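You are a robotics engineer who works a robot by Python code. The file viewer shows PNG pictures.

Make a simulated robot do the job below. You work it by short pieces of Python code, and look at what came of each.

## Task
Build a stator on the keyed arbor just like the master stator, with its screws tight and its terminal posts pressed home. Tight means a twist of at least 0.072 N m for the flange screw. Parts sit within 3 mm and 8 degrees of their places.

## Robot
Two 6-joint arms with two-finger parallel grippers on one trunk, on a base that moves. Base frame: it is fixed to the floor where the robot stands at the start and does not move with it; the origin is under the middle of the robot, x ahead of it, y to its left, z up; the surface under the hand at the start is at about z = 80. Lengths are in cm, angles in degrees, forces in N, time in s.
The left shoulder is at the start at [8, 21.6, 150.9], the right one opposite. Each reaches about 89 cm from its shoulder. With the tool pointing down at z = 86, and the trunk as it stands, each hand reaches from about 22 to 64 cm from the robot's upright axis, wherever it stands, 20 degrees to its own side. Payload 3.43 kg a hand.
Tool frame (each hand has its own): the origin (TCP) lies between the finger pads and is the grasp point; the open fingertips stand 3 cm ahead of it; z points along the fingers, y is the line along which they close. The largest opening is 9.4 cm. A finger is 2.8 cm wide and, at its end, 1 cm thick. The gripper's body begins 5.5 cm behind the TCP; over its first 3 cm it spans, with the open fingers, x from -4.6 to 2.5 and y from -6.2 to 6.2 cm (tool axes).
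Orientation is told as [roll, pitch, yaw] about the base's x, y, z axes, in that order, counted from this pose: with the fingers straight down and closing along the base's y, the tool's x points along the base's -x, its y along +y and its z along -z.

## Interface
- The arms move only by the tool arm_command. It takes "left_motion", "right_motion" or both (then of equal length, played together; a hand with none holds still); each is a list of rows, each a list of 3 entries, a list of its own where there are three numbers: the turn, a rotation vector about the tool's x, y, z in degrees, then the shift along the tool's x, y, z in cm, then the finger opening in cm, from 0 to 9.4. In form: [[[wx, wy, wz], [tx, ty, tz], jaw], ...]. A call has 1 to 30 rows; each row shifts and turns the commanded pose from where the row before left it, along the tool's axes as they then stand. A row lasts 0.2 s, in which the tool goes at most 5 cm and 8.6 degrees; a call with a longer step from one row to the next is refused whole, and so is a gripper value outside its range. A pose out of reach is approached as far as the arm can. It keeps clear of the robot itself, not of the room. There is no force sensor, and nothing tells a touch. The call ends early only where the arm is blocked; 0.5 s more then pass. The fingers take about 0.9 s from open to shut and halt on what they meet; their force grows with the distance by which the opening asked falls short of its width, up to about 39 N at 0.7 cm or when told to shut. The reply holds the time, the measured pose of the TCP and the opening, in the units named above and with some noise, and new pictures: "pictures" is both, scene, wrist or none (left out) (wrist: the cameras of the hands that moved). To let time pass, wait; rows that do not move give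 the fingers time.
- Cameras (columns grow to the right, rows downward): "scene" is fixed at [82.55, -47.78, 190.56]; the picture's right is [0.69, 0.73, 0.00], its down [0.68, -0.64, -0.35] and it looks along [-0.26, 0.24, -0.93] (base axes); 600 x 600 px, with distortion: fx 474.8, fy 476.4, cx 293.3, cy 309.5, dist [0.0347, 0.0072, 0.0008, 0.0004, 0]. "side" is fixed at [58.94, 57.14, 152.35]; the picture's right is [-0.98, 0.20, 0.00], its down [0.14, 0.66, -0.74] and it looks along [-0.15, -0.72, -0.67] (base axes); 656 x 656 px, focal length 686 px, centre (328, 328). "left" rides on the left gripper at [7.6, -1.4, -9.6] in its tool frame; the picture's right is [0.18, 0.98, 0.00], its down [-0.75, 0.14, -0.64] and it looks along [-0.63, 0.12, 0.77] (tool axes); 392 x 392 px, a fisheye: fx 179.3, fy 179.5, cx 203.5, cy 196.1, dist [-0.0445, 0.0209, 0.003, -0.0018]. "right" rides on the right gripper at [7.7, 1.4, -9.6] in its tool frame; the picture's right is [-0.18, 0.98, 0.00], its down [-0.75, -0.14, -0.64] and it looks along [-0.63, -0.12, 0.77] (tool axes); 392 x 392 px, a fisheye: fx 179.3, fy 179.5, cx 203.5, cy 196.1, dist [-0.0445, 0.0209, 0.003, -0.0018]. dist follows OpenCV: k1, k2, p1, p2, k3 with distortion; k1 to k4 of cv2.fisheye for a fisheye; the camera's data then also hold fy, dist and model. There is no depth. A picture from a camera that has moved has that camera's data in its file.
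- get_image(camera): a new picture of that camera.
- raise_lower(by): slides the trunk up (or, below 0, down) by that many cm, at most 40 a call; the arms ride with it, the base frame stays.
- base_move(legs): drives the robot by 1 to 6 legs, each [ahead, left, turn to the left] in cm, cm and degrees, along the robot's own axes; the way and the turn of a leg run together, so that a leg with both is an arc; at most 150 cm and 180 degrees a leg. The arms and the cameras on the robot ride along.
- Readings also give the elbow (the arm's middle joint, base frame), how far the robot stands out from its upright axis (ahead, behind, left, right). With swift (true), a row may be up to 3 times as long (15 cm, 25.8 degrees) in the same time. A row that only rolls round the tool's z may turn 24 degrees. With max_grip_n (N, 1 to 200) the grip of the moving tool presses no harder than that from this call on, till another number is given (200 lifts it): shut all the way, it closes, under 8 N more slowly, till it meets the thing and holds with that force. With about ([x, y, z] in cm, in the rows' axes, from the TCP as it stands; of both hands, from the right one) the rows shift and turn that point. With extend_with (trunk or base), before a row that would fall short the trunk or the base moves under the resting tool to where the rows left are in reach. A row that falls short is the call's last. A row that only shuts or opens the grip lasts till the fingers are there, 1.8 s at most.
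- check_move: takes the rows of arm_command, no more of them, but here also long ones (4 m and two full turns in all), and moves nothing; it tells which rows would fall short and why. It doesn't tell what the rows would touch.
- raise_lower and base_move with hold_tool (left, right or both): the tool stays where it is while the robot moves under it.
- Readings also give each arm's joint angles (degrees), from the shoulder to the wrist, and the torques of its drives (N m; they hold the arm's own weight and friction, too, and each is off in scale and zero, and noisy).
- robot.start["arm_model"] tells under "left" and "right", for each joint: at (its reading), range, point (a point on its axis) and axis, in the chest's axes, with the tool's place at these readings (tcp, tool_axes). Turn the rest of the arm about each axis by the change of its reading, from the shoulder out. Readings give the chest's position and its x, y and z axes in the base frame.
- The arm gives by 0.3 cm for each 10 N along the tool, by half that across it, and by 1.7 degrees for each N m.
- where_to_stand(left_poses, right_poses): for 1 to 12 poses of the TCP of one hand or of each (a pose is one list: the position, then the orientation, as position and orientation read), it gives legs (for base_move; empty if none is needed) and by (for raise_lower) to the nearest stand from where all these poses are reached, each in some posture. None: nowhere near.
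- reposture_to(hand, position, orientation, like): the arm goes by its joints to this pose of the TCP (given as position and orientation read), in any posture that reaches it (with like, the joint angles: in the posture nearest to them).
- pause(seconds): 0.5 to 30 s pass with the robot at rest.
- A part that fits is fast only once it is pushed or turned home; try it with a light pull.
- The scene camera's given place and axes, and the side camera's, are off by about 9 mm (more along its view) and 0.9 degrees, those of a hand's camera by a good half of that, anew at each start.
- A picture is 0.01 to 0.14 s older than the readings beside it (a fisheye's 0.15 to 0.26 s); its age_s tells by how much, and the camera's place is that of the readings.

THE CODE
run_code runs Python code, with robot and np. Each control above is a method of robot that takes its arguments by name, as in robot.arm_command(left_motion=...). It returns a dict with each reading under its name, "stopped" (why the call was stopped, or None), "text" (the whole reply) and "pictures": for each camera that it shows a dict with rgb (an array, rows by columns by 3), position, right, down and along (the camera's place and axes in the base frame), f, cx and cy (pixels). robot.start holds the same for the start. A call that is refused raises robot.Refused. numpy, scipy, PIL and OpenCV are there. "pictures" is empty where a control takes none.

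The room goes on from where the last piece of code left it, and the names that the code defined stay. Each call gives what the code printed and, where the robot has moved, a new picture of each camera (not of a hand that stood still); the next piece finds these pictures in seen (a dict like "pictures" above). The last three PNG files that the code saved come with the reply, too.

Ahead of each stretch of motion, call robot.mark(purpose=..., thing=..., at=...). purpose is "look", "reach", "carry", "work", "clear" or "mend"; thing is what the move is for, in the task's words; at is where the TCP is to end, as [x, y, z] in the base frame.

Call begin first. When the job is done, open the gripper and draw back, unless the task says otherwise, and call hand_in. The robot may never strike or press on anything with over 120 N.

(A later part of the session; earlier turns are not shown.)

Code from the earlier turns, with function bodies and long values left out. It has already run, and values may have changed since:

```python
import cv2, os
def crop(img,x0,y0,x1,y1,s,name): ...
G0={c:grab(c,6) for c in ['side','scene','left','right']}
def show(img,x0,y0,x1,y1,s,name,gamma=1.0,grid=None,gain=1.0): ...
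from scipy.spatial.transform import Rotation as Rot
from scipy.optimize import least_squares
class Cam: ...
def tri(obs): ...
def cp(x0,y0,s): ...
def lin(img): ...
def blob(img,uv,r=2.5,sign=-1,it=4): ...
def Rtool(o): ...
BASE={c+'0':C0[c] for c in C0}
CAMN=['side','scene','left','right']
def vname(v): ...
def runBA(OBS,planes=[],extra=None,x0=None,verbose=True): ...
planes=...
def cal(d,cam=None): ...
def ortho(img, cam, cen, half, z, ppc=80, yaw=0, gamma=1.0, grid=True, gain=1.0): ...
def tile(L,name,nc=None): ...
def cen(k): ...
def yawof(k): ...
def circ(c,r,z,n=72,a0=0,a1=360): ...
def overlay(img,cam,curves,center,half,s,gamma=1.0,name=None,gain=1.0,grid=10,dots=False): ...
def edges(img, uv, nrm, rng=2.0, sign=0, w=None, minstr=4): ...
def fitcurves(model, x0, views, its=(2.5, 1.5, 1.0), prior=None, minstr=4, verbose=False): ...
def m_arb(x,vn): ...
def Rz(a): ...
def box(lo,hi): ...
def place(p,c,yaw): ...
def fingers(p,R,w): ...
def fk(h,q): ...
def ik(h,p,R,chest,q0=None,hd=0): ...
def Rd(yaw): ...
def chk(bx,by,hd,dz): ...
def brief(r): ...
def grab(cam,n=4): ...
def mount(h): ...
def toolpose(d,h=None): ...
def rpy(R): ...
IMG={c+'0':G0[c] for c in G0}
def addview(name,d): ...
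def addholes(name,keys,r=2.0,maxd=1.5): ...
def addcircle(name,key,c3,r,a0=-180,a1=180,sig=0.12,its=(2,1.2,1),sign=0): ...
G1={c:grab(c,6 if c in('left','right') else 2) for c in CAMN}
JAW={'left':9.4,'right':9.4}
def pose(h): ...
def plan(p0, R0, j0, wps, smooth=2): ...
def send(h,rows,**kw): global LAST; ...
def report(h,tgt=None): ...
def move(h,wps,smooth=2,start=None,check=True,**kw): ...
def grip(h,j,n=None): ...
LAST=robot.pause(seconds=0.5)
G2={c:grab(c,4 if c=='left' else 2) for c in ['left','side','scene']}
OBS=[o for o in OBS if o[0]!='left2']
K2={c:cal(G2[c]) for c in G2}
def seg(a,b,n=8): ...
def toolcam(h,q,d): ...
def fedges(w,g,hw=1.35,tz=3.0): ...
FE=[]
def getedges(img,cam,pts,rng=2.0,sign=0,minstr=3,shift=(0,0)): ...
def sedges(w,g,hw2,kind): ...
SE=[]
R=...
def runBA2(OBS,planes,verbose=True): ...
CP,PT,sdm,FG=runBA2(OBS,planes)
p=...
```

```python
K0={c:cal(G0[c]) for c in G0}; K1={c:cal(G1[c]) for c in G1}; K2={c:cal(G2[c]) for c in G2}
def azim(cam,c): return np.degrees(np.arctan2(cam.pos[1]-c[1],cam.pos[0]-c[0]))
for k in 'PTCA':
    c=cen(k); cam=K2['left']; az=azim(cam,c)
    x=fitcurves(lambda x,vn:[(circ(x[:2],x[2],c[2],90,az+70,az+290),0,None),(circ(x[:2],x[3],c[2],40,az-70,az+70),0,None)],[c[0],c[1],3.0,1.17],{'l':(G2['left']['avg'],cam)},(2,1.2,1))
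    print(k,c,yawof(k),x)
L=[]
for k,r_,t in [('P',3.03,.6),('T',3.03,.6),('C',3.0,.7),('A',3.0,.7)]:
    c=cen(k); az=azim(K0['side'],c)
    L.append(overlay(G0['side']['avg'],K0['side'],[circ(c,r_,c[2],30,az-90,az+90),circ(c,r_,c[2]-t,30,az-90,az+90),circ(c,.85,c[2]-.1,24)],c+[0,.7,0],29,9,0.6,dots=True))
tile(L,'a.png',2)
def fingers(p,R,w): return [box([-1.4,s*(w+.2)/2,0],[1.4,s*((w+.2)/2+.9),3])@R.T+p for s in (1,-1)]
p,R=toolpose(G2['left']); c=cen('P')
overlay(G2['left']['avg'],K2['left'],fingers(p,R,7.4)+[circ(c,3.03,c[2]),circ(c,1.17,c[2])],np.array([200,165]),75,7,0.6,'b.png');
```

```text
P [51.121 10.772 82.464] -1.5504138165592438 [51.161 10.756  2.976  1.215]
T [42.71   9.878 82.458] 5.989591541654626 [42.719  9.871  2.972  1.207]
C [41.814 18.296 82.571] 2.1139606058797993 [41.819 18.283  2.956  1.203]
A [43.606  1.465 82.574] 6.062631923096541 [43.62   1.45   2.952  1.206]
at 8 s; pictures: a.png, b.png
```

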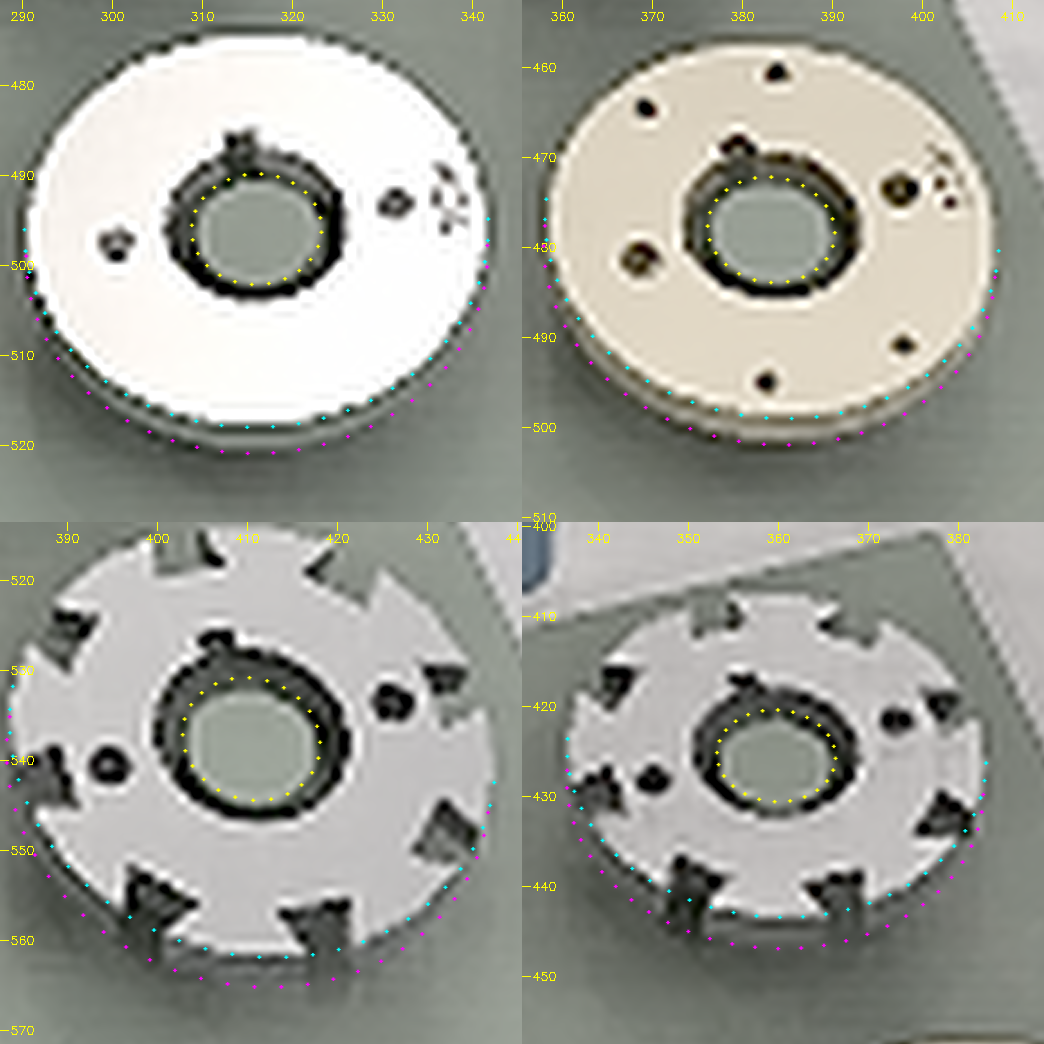

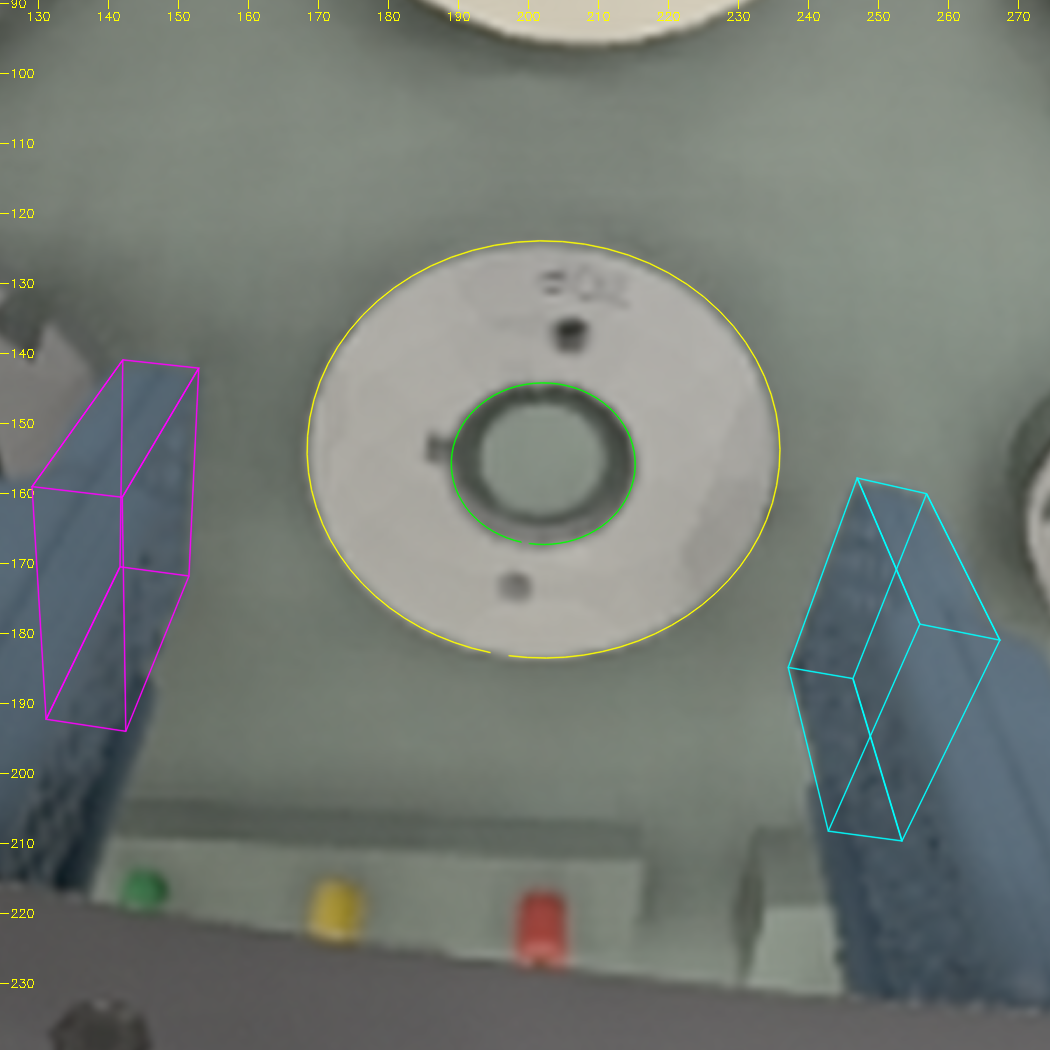

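```python
def look(h,cams=('side',),n=4,pause=0.5):
    global LAST
    if pause: LAST=robot.pause(seconds=pause)
    G={h:grab(h,n)}
    for c in cams: G[c]=grab(c,n if c in('left','right') else 2)
    p,R=toolpose(G[h]); G['p']=p; G['R']=R; G['w']=LAST[h+'_width']
    print('look t',LAST['time'],h,p,rpy(R).round(2),'w',G['w'],'tq',LAST[h+'_joint torques'])
    return G
c=np.array([51.14,10.765,82.464])
robot.mark(purpose='reach',thing='end plate',at=[c[0],c[1],85.0])
move('left',[([c[0],c[1],c[2]+2.52],Rd(-1.55),6.9,1.0)],smooth=1)
grip('left',0.0,15)
G=look('left')
p,R=G['p'],G['R']
overlay(G['left']['avg'],cal(G['left']),fingers(p,R,G['w'])+[circ(c,2.98,c[2]),circ(c,1.2,c[2])],np.array([200,165]),75,7,0.6,'a.png');
```

```text
t 9.7 left pose [51.018 10.871 85.049] [ 0.    0.23 -1.6 ] read [51.13, 10.96, 84.98] [0.1, 0.2, -1.5] w 6.92 err [-0.122  0.106  0.065]
   q [14.8, 6.7, 0.0, 81.3, -0.1, -88.2, -28.4] tq [-0.09, 9.62, 0.83, 7.9, -0.16, 0.05, 0.05] chest [12.47, -29.71, 145.8]
t 10.9 left pose [51.06  10.811 85.091] [ 0.46 -0.07 -1.57] read [50.96, 10.81, 85.04] [0.4, -0.2, -1.6] w 5.88 
   q [14.6, 6.3, 0.0, 81.9, -0.3, -87.9, -28.2] tq [-0.32, 9.37, 0.83, 7.85, -0.12, 0.08, 0.07] chest [12.45, -29.72, 145.8]
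look t 11.4 left [51.061 10.802 85.092] [ 0.47 -0.08 -1.57] w 5.88 tq [0.17, 9.8, 0.87, 7.54, -0.06, 0.07, 0.03]
at 11 s; pictures: scene, left, side, a.png
```

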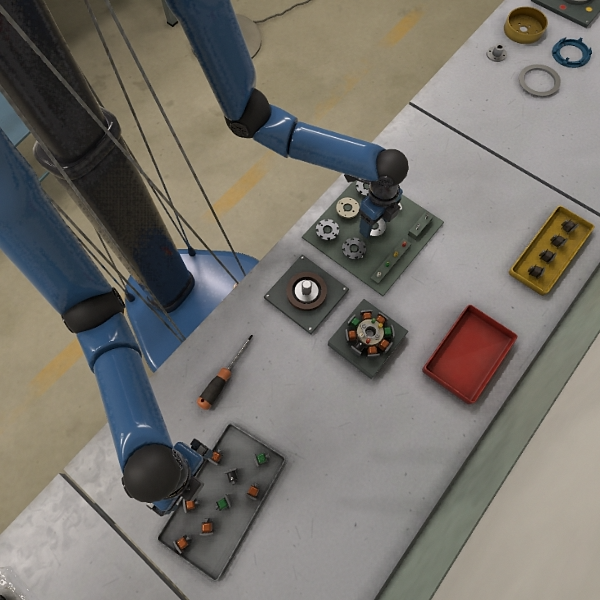

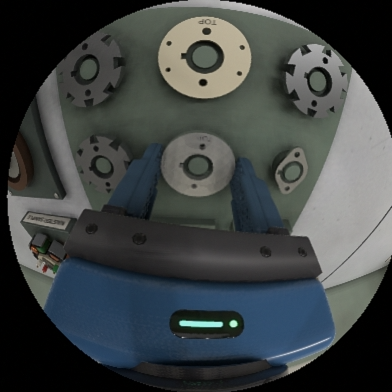

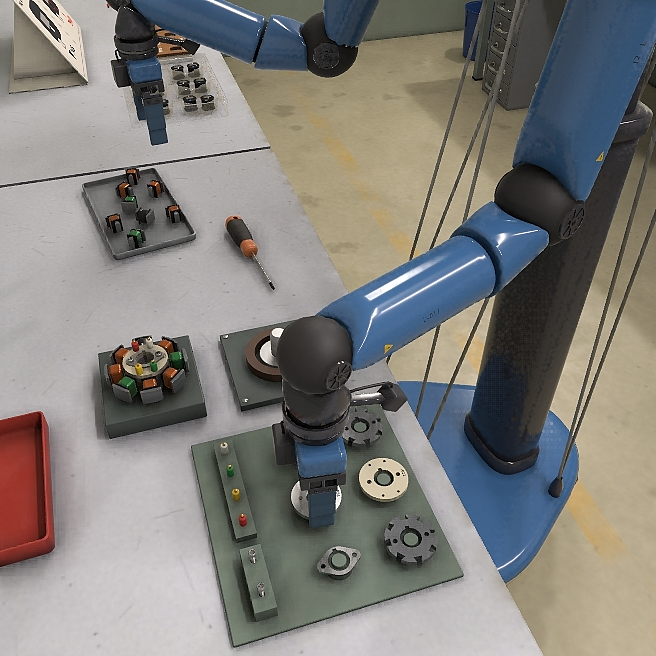

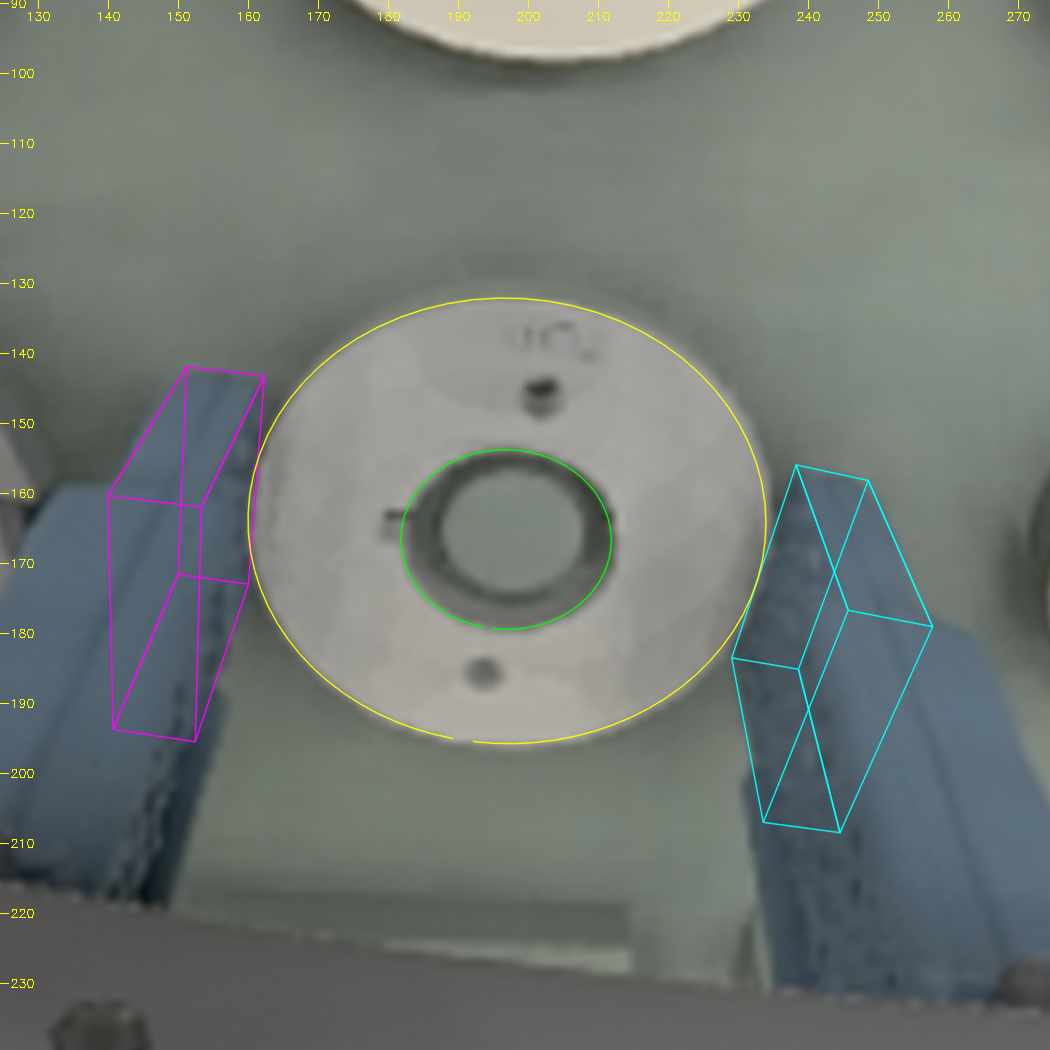

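```python
def T6(x): return np.array(x[:3]),Rot.from_euler('xyz',[x[4],x[5],x[3]],degrees=True).as_matrix()
def disc_curves(kind,az):
    # in the disc's frame, top face at z=0; az: azimuth of the camera
    o=[0,0]; C=[]
    rh=0.2 if kind=='P' else 0.235
    if kind in 'PT': C+=[circ(o,2.98,0,30,az+110,az+250),circ(o,2.98,0,14,az-40,az+40)]
    if kind=='L':
        for a in np.arange(22.5,360,45):
            if abs((a-az)%360-180)<75 or abs((a-az+180)%360-180)<30: C.append(circ(o,2.97,0,6,a-12,a+12))
    if kind=='F':
        C+=[circ(o,1.205,0,24,-60,240)]
    else: C+=[circ(o,1.205,0,30,-70,250)]
    C+=[circ([s*1.85,0],rh,0,12) for s in(1,-1)]
    if kind=='T': C+=[circ([2.5*np.cos(a),2.5*np.sin(a)],0.145,0,8) for a in np.radians([67.5,112.5,-67.5,-112.5])]
    return C
def fitdisc(G,h,kind,c,yaw,tilt=(0,0),sz=0.05,st=0.5,extra={},name=None,its=(2.5,1.5,1.0)):
    cam=cal(G[h]); V={h:(G[h]['avg'],cam)}; V.update(extra); x0=np.array([*c,yaw,*tilt,0,0],float)
    def mod(x,vn):
        p,R=T6(x); az=azim(V[vn][1],c)-yaw; out=[]
        for cv in disc_curves(kind,az):
            m=np.linalg.norm(cv[:,:2],axis=1)
            if m.std()<1e-6: cv=cv*(1+x[6 if m[0]>2 else 7]/m[0])
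            out.append((cv@R.T+p,0,None))
        return out
    x=fitcurves(mod,x0,V,its,prior=lambda x:np.r_[(x[2]-c[2])/sz,(x[4:6]-tilt)/st,x[6:]/0.02]*0.3,minstr=2.5)
    if name: overlay(G[h]['avg'],cam,[(m[0],(0,255,255)) for m in mod(x,h)],x[:3],60,8,0.7,name,dots=True)
    return x
def intool(G,x):
    p,R=T6(x); return G['R'].T@(p-G['p']),G['R'].T@R
x=fitdisc(G,'left','P',c,-1.55); print(x); hp,hR=intool(G,x); print('in tool',hp,rpy(hR.T))
ARB=np.array([51.775,-14.21]); ZS=82.457; YAW=5.95
def tool_for(hp,hR,c,yaw,tilt=(0,0)):
    _,Ro=T6([0,0,0,yaw,*tilt]); R=Ro@hR.T; return np.array(c)-R@hp,R
pt,Rt=tool_for(hp,hR,[*ARB,87.4],YAW); print(pt,rpy(Rt))
robot.mark(purpose='carry',thing='end plate',at=[*pt[:2],85.8])
p0=G['p']
move('left',[(p0+[0,0,1.6],None,0,1.0),(p0+[0,-3,5.2],None,0,3.0),(pt+[0,4,0.8],Rt,0,4.0),(pt,Rt,0,2.0)])
G=look('left')
```

```text
[51.125 10.822 82.511 -2.161 -0.377 -0.028  0.009  0.007]
in tool [-0.059  0.     2.582] [ 0.852 -0.052  0.586]
[ 51.718 -14.256  89.982] [ 0.852 -0.052  6.536]
t 15.3 left pose [ 51.565 -14.01   89.956] [1.02 0.16 6.44] read [51.66, -14.15, 89.98] [0.9, 0.2, 6.3] w 5.88 err [-0.153  0.245 -0.026]
   q [-23.9, 1.4, 0.0, 96.7, -0.9, -98.5, 18.2] tq [0.56, 8.55, 0.8, 8.19, -0.13, 0.0, -0.01] chest [12.47, -29.71, 145.8]
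look t 15.8 left [ 51.559 -13.997  89.942] [1.04 0.19 6.44] w 5.88 tq [-0.02, 9.1, 0.84, 8.18, -0.12, 0.11, 0.02]
at 16 s; pictures: scene, left, side
```

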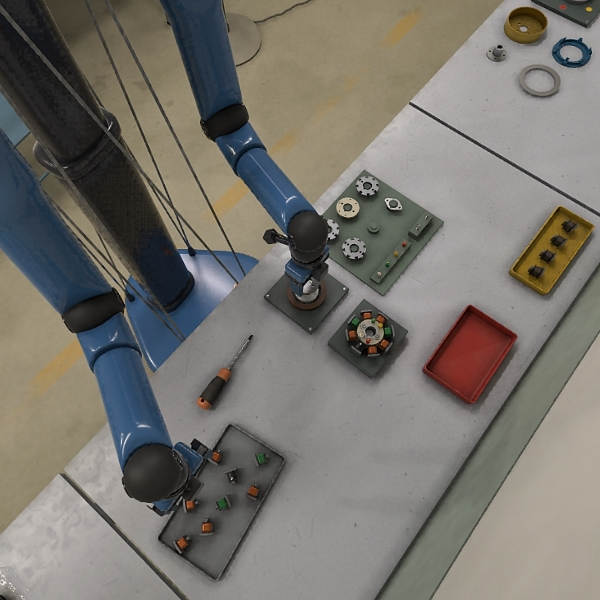

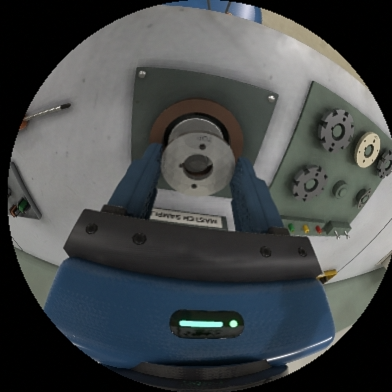

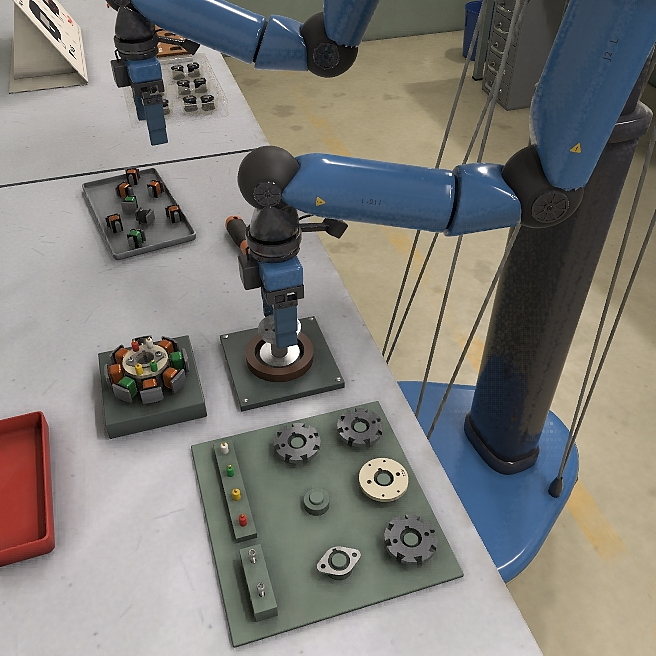

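```python
ZR=82.77
def sqedges(c,hx,hy,z,yaw,n=24,m=0.9):
    E=[seg([-hx,-hy*m,z],[-hx,hy*m,z],n),seg([-hx*m,hy,z],[hx*m,hy,z],n),seg([hx,hy*m,z],[hx,-hy*m,z],n),seg([hx*m,-hy,z],[-hx*m,-hy,z],n)]
    return [place(e,c[:2],yaw) for e in E]
Vf={'s':(G1['side']['avg'],K1['side']),'l':(G1['left']['avg'],K1['left']),'c':(G0['scene']['avg'],K0['scene']),'l0':(G0['left']['avg'],K0['left'])}
def mod(x,vn):
    E=sqedges(x[:2],x[2],x[2],x[3],x[4])
    return [(E[i],0,None) for i in {'s':[0,2,3],'l':[0,1,2,3],'c':[0,1],'l0':[0,2,3]}[vn]]
xb=fitcurves(mod,[*ARB,7.5,81.3,5.95],Vf,verbose=True); print(xb)
def mod(x,vn):
    az=azim(Vf[vn][1],ARB)
    return [(circ(x[:2],x[2],x[3],50,az+70,az+290) if vn!='s' else circ(x[:2],x[2],x[3],40,az-140,az+140),0,None),(circ(x[:2],x[4],x[3],50,az-70,az+70),0,None),(circ(x[:2],x[5],x[6],50,az+60,az+150),0,None),(circ(x[:2],x[5],x[6],50,az-150,az-60),0,None)]
xr=fitcurves(mod,[*ARB,4.88,ZR,3.55,2.9,ZS],Vf,(1.5,1,1),verbose=True); print(xr)
cam=cal(G['left']); p,R=G['p'],G['R']
x=fitdisc(G,'left','P',p+R@hp,6.0,sz=0.1,st=1.5); print(x); hp1,hR1=intool(G,x); print('in tool',hp1,rpy(hR1.T))
cur=[circ(ARB,4.88,ZR),circ(ARB,3.55,ZR),circ(ARB,2.9,ZS),circ(ARB,0.95,86.23),circ(x[:2],1.2,x[2]),circ(x[:2],2.98,x[2])]+sqedges(xb[:2],xb[2],xb[2],xb[3],xb[4])
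overlay(G['left']['avg'],cam,cur,np.array([203,135]),80,6.5,0.7,'a.png',dots=True)
overlay(G['side']['avg'],cal(G['side']),cur[:6],[*ARB,85.5],42,12,0.7,'b.png',dots=True);
```

```text
n 279 med 0.151
[ 51.807 -14.177   7.433  81.302   6.068]
n 715 med 0.158
[ 51.767 -14.195   4.88   82.757   3.528   2.883  82.485]
[ 51.58  -13.944  87.404   4.981  -0.165   0.234  -0.003   0.005]
in tool [-0.035  0.004  2.538] [ 1.199 -0.047  1.463]
at 16 s; pictures: a.png, b.png
```

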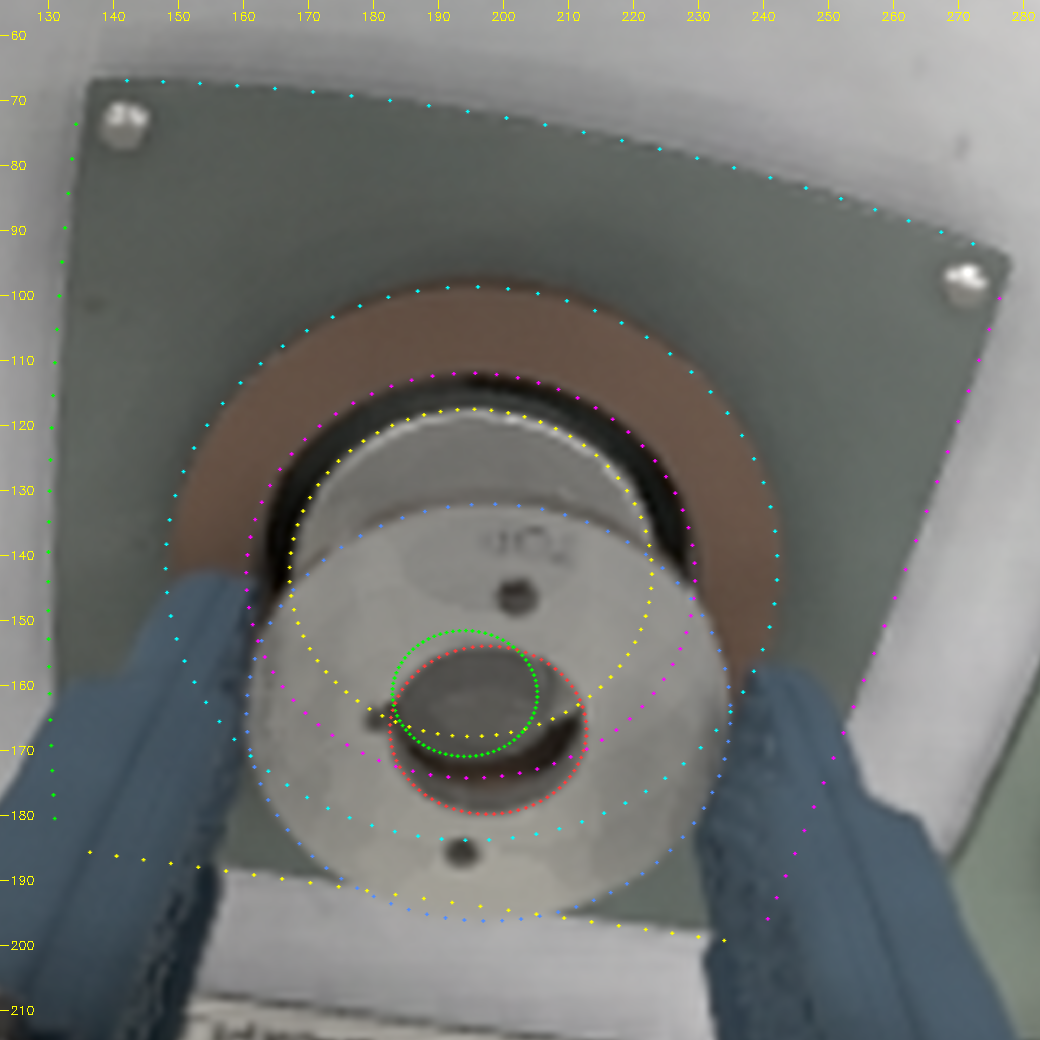

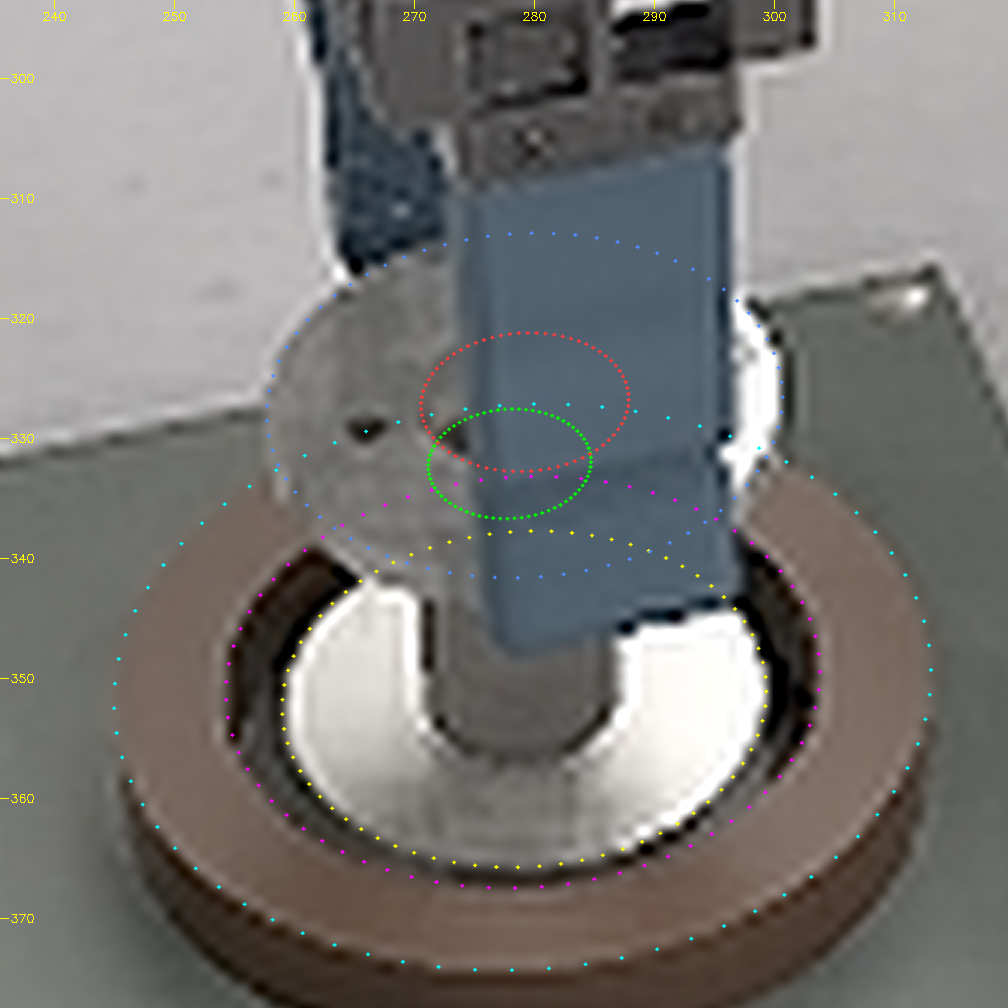

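```python
ARB=np.array([51.77,-14.195]); ZS=82.47; ZR=82.76; YAW=6.0; FB=xb.copy()
def maskof(G,h,extra=[],dil=3):
    cam=cal(G[h]); p,R=toolpose(G[h]); m=np.zeros((392,392),np.uint8); w=G['w'] if h==G.get('h',h) else JAW[h]
    B=[box([-1.45,s*(w+.1)/2,1],[1.45,s*(w/2+1.15),3.05]) for s in(1,-1)]+[box([-1.6,s*(w+.1)/2,-6],[1.6,s*(w/2+1.9),1.2]) for s in(1,-1)]
    for b in [b@R.T+p for b in B]+list(extra):
        cv2.fillConvexPoly(m,cv2.convexHull(np.round(cam.proj(b)).astype(np.int32)),1)
    poly=[(0,196),(72,196),(95,204),(200,221),(300,226),(392,226),(392,392),(0,392)] if h=='left' else [(0,230),(95,230),(200,231),(300,207),(330,204),(392,204),(392,392),(0,392)]
    cv2.fillPoly(m,[np.array(poly,np.int32)],1)
    yy,xx=np.mgrid[:392,:392]; m[np.hypot(xx-203.5,yy-196.1)>190]=1
    return cv2.dilate(m,np.ones((2*dil+1,2*dil+1),np.uint8))
def visible(cam,m,pts):
    uv=np.round(cam.proj(pts)).astype(int); ok=(uv>=3).all(1)&(uv<m.shape[0]-3).all(1)
    ok[ok]=m[uv[ok,1],uv[ok,0]]==0; return ok
def fixture_curves(cam,inner=True):
    az=azim(cam,ARB); C=[]
    for e,nv in zip(sqedges(FB[:2],FB[2],FB[2],FB[3],FB[4]),[(-1,0),(0,1),(1,0),(0,-1)]):
        n=Rz(YAW)[:2,:2]@np.array(nv)
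        if (cam.pos[:2]-FB[:2])@n<FB[2]-0.3: C.append(e)
    d=np.linalg.norm(cam.pos[:2]-ARB); a=np.degrees(np.arccos(min(1,4.88/d)))+12 if d>4.6 else 0
    C.append(circ(ARB,4.88,ZR,60,az+a,az+360-a-.01)); 
    if inner: C+=[circ(ARB,3.53,ZR,40,az-80,az+80),circ(ARB,2.885,ZS,40,az-80,az+80)]
    return C
def locate(G,h,curves,occl=[],verbose=True,its=(2.2,1.5,1.0),name=None,sp=0.08,sr=0.12):
    cam0=cal(G[h]); m=maskof(G,h,occl); img=G[h]['avg']; x=np.zeros(6); p0,R0=toolpose(G[h])
    def camx(x):
        Q=Rot.from_rotvec(np.radians(x[3:])).as_matrix(); return Cam(G[h],p0+x[:3]+Q@(cam0.pos-p0),Q@cam0.R)
    for rng in its:
        T=[]
        for cv in curves:
            e,n,ok=getedges(img,camx(x),cv,rng,minstr=2.5); ok&=visible(cam0,m,cv); T.append((cv[ok],e[ok],n[ok]))
        Pp,E,N=[np.concatenate(t) for t in zip(*T)]
        f=lambda x:np.r_[((camx(x).proj(Pp)-E)*N).sum(1)/2,x[:3]/sp*.15,x[3:]/sr*.15]
        res=least_squares(f,x,loss='cauchy',f_scale=0.15); x=res.x
    if verbose: print('locate',x,'n',len(Pp),'med',(2*np.median(np.abs(res.fun[:-6]))).round(2))
    if name: overlay(img,camx(x),[(Pp,(0,255,255))],np.array([203,135]),100,5,0.7,name,dots=True)
    Q=Rot.from_rotvec(np.radians(x[3:])).as_matrix()
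    return p0+x[:3],Q@R0,camx(x)
held=np.vstack([circ(x[:2],3.05,x[2]),circ(x[:2],3.05,x[2]-.7)])
pl,Rl,cl=locate(G,'left',fixture_curves(cam),[held],name='a.png')
print('disc now',pl+Rl@hp1,Rot.from_matrix(Rl@hR1).as_euler('xyz',degrees=True))
# keyway check: rectified view of the held plate
tile([ortho(G['left']['avg'],cam,x[:2],3.3,x[2],130,x[3],0.7)],'b.png')
```

```text
locate [ 0.013 -0.064  0.084  0.014 -0.022 -0.001] n 110 med 0.11
disc now [ 51.593 -14.008  87.488] [-0.152  0.211  4.98 ]
at 16 s; pictures: a.png, b.png
```

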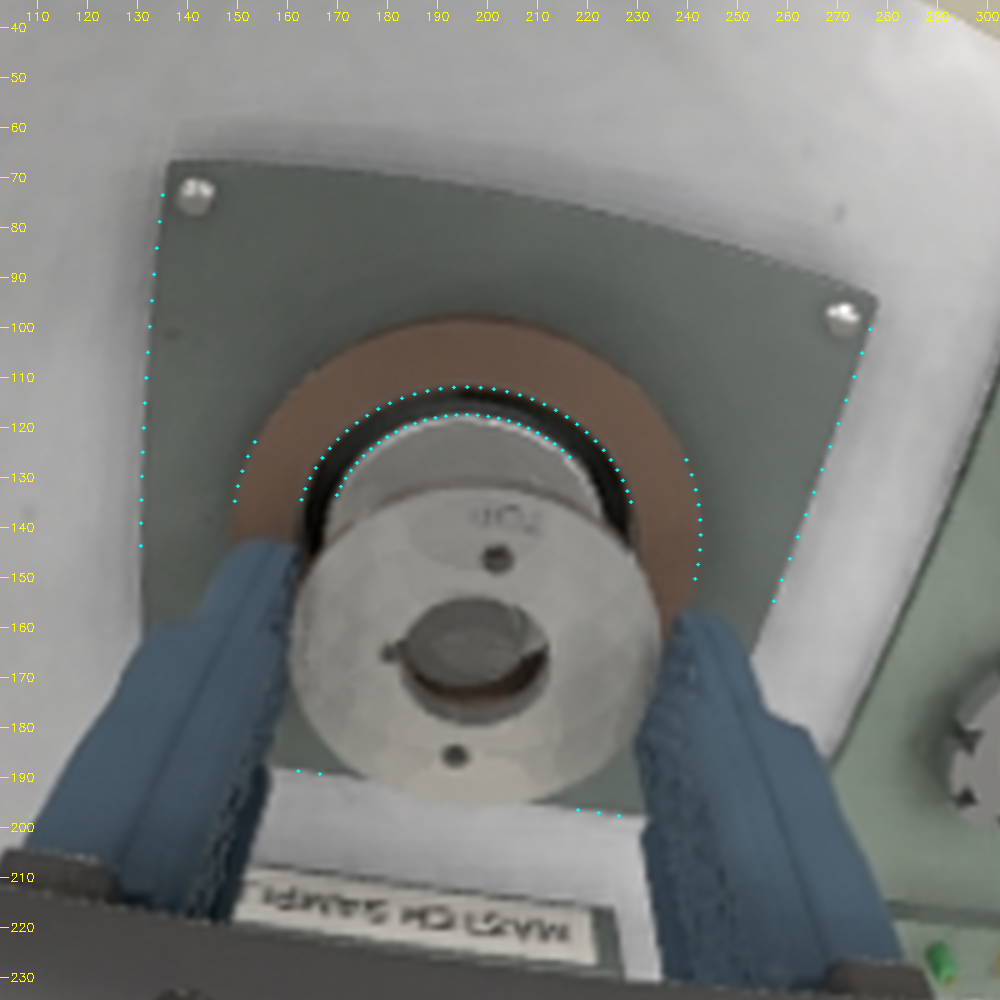

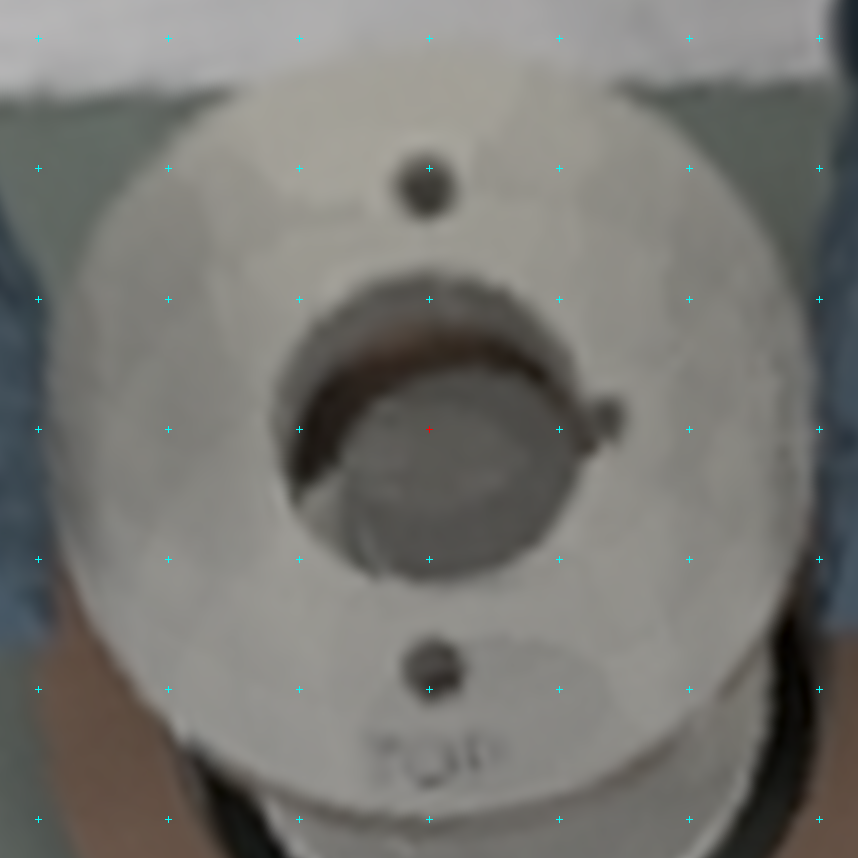

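```python
def holecen(G,h,cam,c3,r=0.23,yaw=0):
    o=ortho(G[h]['avg'],cam,c3,r*2.2,c3[2],100,0,1.0,False).astype(float).mean(2); n=o.shape[0]; t=(np.arange(n)+.5)/100-r*2.2
    a,b=np.meshgrid(-t,-t,indexing='ij'); c=np.zeros(2)
    for i in range(4):
        d=np.hypot(a-c[0],b-c[1]); ring=(d>r*1.45)&(d<r*1.9); Am=np.c_[np.ones(ring.sum()),a[ring],b[ring]]; k=np.linalg.lstsq(Am,o[ring],rcond=None)[0]
        df=np.abs(k[0]+k[1]*a+k[2]*b-o)*(d<r*1.5); lv=np.percentile(df[d<r*0.7],25)
        w=np.clip((df/lv-0.3)/0.5,0,1); c=np.array([(w*a).sum(),(w*b).sum()])/w.sum()
    return np.array([c3[0]+c[0],c3[1]+c[1]])
def discyaw(G,h,cam,x):
    a,b=[holecen(G,h,cam,place([s*1.85,0,0],x[:3],x[3])) for s in(1,-1)]; d=a-b
    return np.degrees(np.arctan2(d[1],d[0])),(a+b)/2,np.linalg.norm(d)
print(discyaw(G,'left',cam,x))
def step(h,G,ploc,Rloc,wps,**kw):
    # targets are given for the located (true) pose; the rows start from it
    return move(h,wps,start=(ploc,Rloc),**kw)
Rt=Rtool([0.5,0,6.6]); pt=np.array([*ARB,86.45])-Rt@hp1
print(pt,pt-pl)
move('left',[(pt+[0,0,.6],Rt,0,0.4),(pt,Rt,0,0.3)],smooth=1,start=(pl,Rl))
G=look('left'); cam=cal(G['left']); p,R=G['p'],G['R']
x=fitdisc(G,'left','P',p+R@hp1,6.0,sz=0.05,st=1.0); hp2,hR2=intool(G,x); print('in tool',hp2,rpy(hR2.T),discyaw(G,'left',cam,x))
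held=np.vstack([circ(x[:2],3.05,x[2]),circ(x[:2],3.05,x[2]-.7)])
pl,Rl,cl=locate(G,'left',fixture_curves(cam),[held]); print('disc now',pl+Rl@hp2)
tile([ortho(G['left']['avg'],cl,ARB,3.3,(pl+Rl@hp2)[2],130,YAW,0.7)],'b.png')
```

```text
(np.float64(6.034661916176796), array([ 51.577, -13.953]), np.float64(3.709335939959776))
[ 51.739 -14.225  88.988] [ 0.167 -0.164 -1.038]
t 17.1 left pose [ 51.666 -14.283  88.81 ] [0.03 0.08 6.45] read [51.7, -14.13, 88.89] [0.0, 0.0, 6.4] w 5.88 err [-0.073 -0.058 -0.179]
   q [-23.6, 1.6, 0.0, 94.5, -0.1, -96.1, 18.0] tq [0.19, 8.85, 0.75, 8.09, -0.16, 0.32, 0.02] chest [12.49, -29.63, 145.74]
look t 17.6 left [ 51.667 -14.284  88.8  ] [0.02 0.08 6.45] w 5.88 tq [0.24, 8.79, 0.77, 8.23, -0.14, 0.21, 0.02]
in tool [-0.032  0.     2.53 ] [ 0.874 -0.426  1.329] (np.float64(5.87141535178858), array([ 51.694, -14.287]), np.float64(3.702077430584109))
locate [ 0.134  0.081  0.108  0.225 -0.016 -0.006] n 104 med 0.1
disc now [ 51.83  -14.189  86.378]
at 18 s; pictures: scene, left, side, b.png
```

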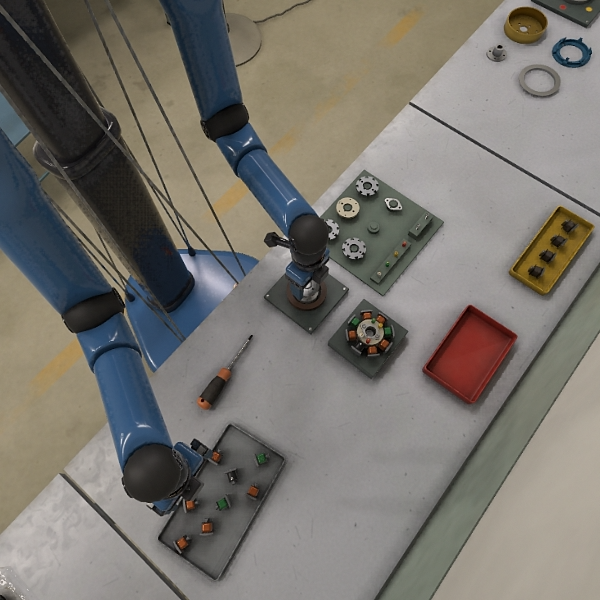

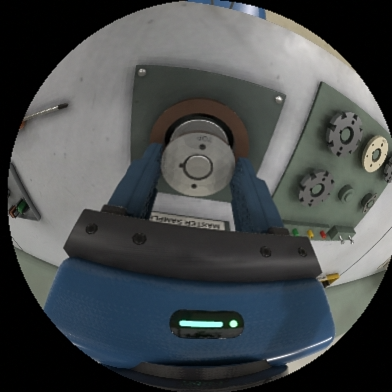

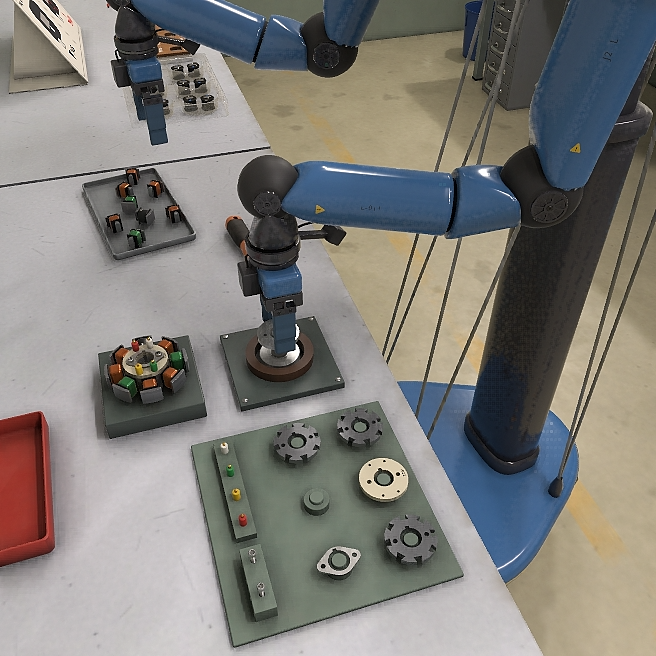

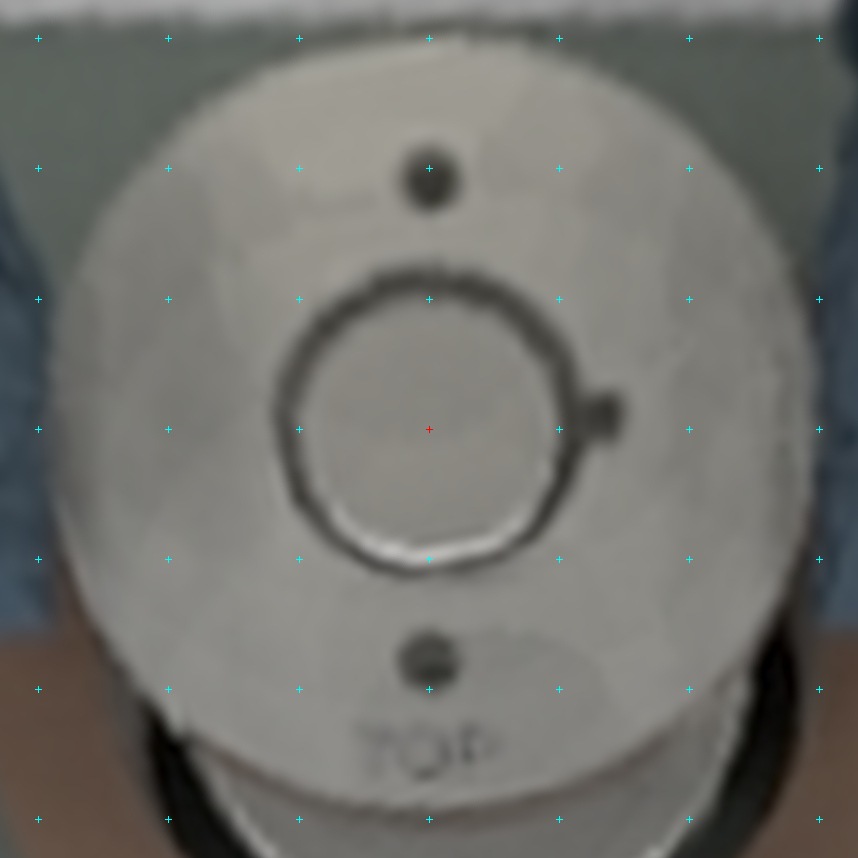

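```python
pt=pl+[-0.04,0,83.36-86.378]
move('left',[(pt,Rl,0,0.6)],smooth=2,start=(pl,Rl))
G=look('left'); cam=cal(G['left']); p,R=G['p'],G['R']
x=fitdisc(G,'left','P',p+R@hp2,6.0,sz=0.1,st=1.0); hp2,hR2=intool(G,x); print('in tool',hp2,rpy(hR2.T),discyaw(G,'left',cam,x))
held=np.vstack([circ(x[:2],3.05,x[2]),circ(x[:2],3.05,x[2]-.7)])
pl,Rl,cl=locate(G,'left',fixture_curves(cam),[held],name='a.png'); print('disc now',pl+Rl@hp2)
```

```text
t 19.4 left pose [ 51.86  -14.393  86.052] [0.26 0.03 6.45] read [51.73, -14.28, 85.89] [0.2, -0.1, 6.4] w 5.88 err [ 0.1   -0.189  0.163]
   q [-23.8, 1.7, 0.0, 89.1, -0.3, -90.8, 18.2] tq [-1.02, 8.12, 0.71, 8.11, 0.38, 0.1, 0.06] chest [12.51, -29.6, 145.75]
look t 19.9 left [ 51.861 -14.383  86.001] [0.2  0.11 6.39] w 5.88 tq [0.05, 9.15, 0.87, 8.0, 0.04, 0.14, -0.03]
in tool [-0.019 -0.     2.509] [ 0.917 -0.199 -1.094] (np.float64(6.973207752414776), array([ 51.936, -14.336]), np.float64(3.8400647770902663))
locate [-0.084  0.138 -0.016  0.219 -0.004  0.059] n 99 med 0.16
disc now [ 51.79  -14.225  83.475]
at 20 s; pictures: scene, left, side, a.png
```

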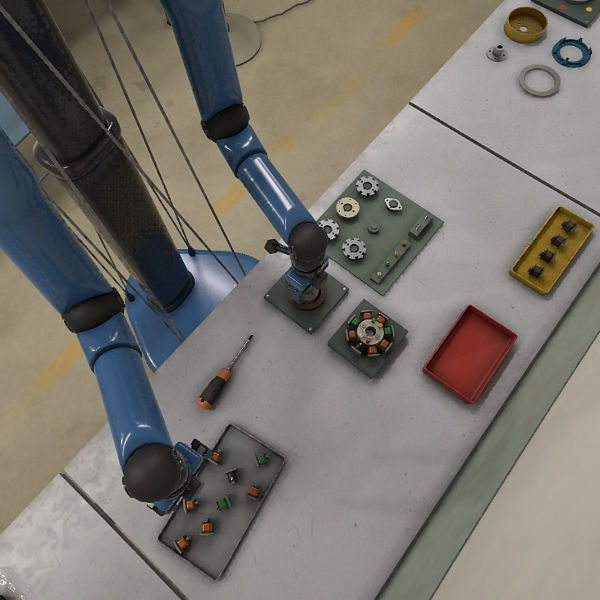

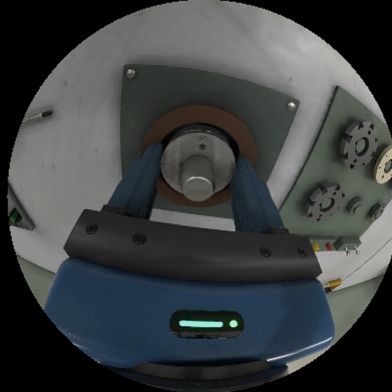

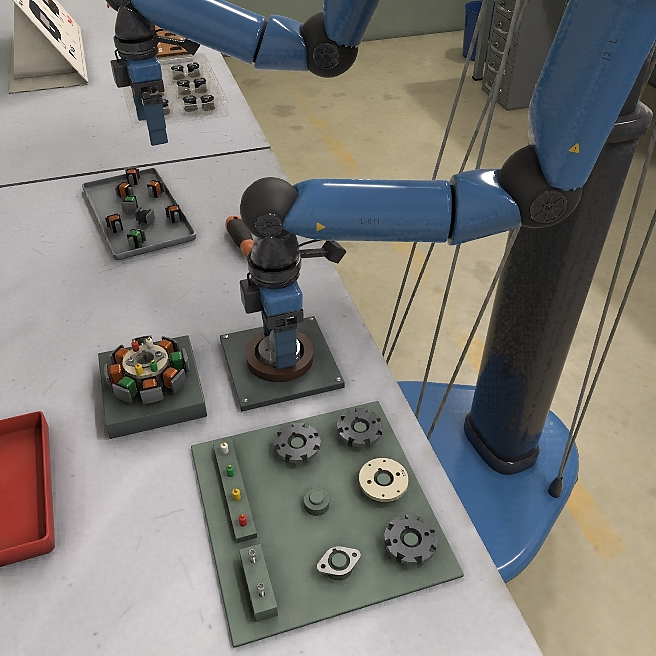

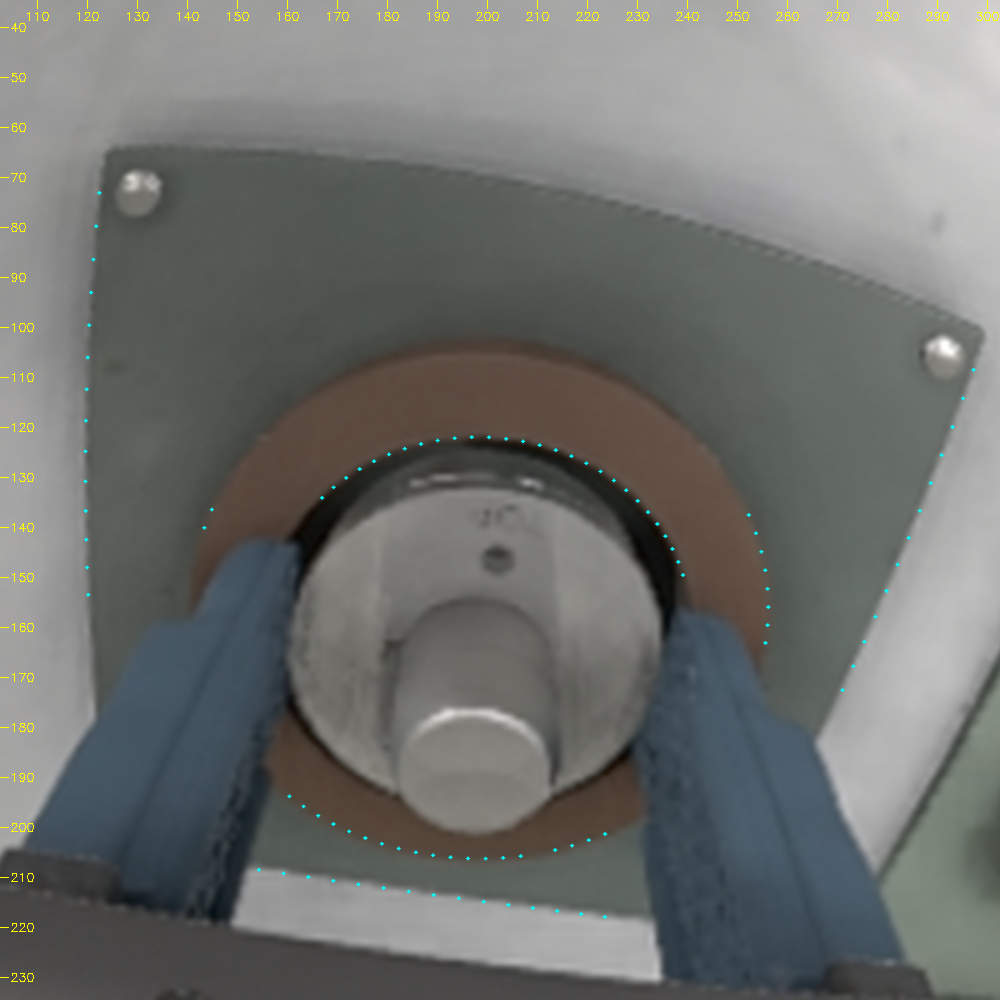

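```python
Z0=[[0,0,0],[0,0,0]]
send('left',[[[0,0,0],[0,0,0.18],0.0],Z0+[0.0]])
robot.mark(purpose='clear',thing='end plate',at=[51.8,-14.2,90.5])
send('left',[Z0+[7.0]])
c=cen('B'); yw=yawof('B'); print(c,yw)
robot.mark(purpose='reach',thing='first lamination pack',at=[c[0],c[1],85.0])
p0=pl+[0,0,-0.18]
move('left',[(p0+[0,0,4.6],Rd(6.5),7.0,2.3),(p0+[0,4,5.2],None,7.0,4.0),([c[0],c[1],89],Rd(yw),7.0,4.0),([c[0],c[1],84.97],None,7.0,1.5)],start=(p0,Rl))
G=look('left',('side','scene')); cam=cal(G['left']); p,R=G['p'],G['R']
x=fitdisc(G,'left','L',c,yw,sz=0.1,st=0.3,name='a.png'); hp,hR=intool(G,x); print(x,'in tool',hp,rpy(hR.T),discyaw(G,'left',cam,x))
tile([overlay(G['side']['avg'],cal(G['side']),[circ(ARB,2.99,ZS+.6,40)],[*ARB,83.5],30,9,0.7,dots=True),overlay(G['scene']['avg'],cal(G['scene']),[circ(ARB,2.99,ZS+.6,40)],[*ARB,83.5],20,13,0.7,dots=True)],'b.png')
```

```text
[52.021  2.349 82.571] 9.93449624549425
t 24.3 left pose [51.941  2.206 84.758] [-0.39  0.02  9.85] read [51.98, 2.28, 84.78] [-0.5, 0.0, 9.9] w 7.01 err [-0.08  -0.143 -0.212]
   q [2.6, 3.0, 0.0, 85.5, 0.4, -88.5, -4.7] tq [-0.28, 8.47, 0.78, 8.08, -0.11, 0.13, 0.07] chest [12.52, -29.62, 145.74]
look t 24.8 left [51.947  2.196 84.773] [-0.4  -0.02  9.85] w 7.01 tq [-0.02, 8.82, 0.62, 7.83, -0.09, 0.06, 0.03]
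[51.965  2.281 82.595 10.458 -0.024 -0.031 -0.014  0.001] in tool [-0.031  0.096  2.177] [-0.376  0.012 -0.612] (np.float64(10.085087263345631), array([51.964,  2.287]), np.float64(3.6999446323506024))
at 25 s; pictures: scene, left, side, a.png, b.png
```

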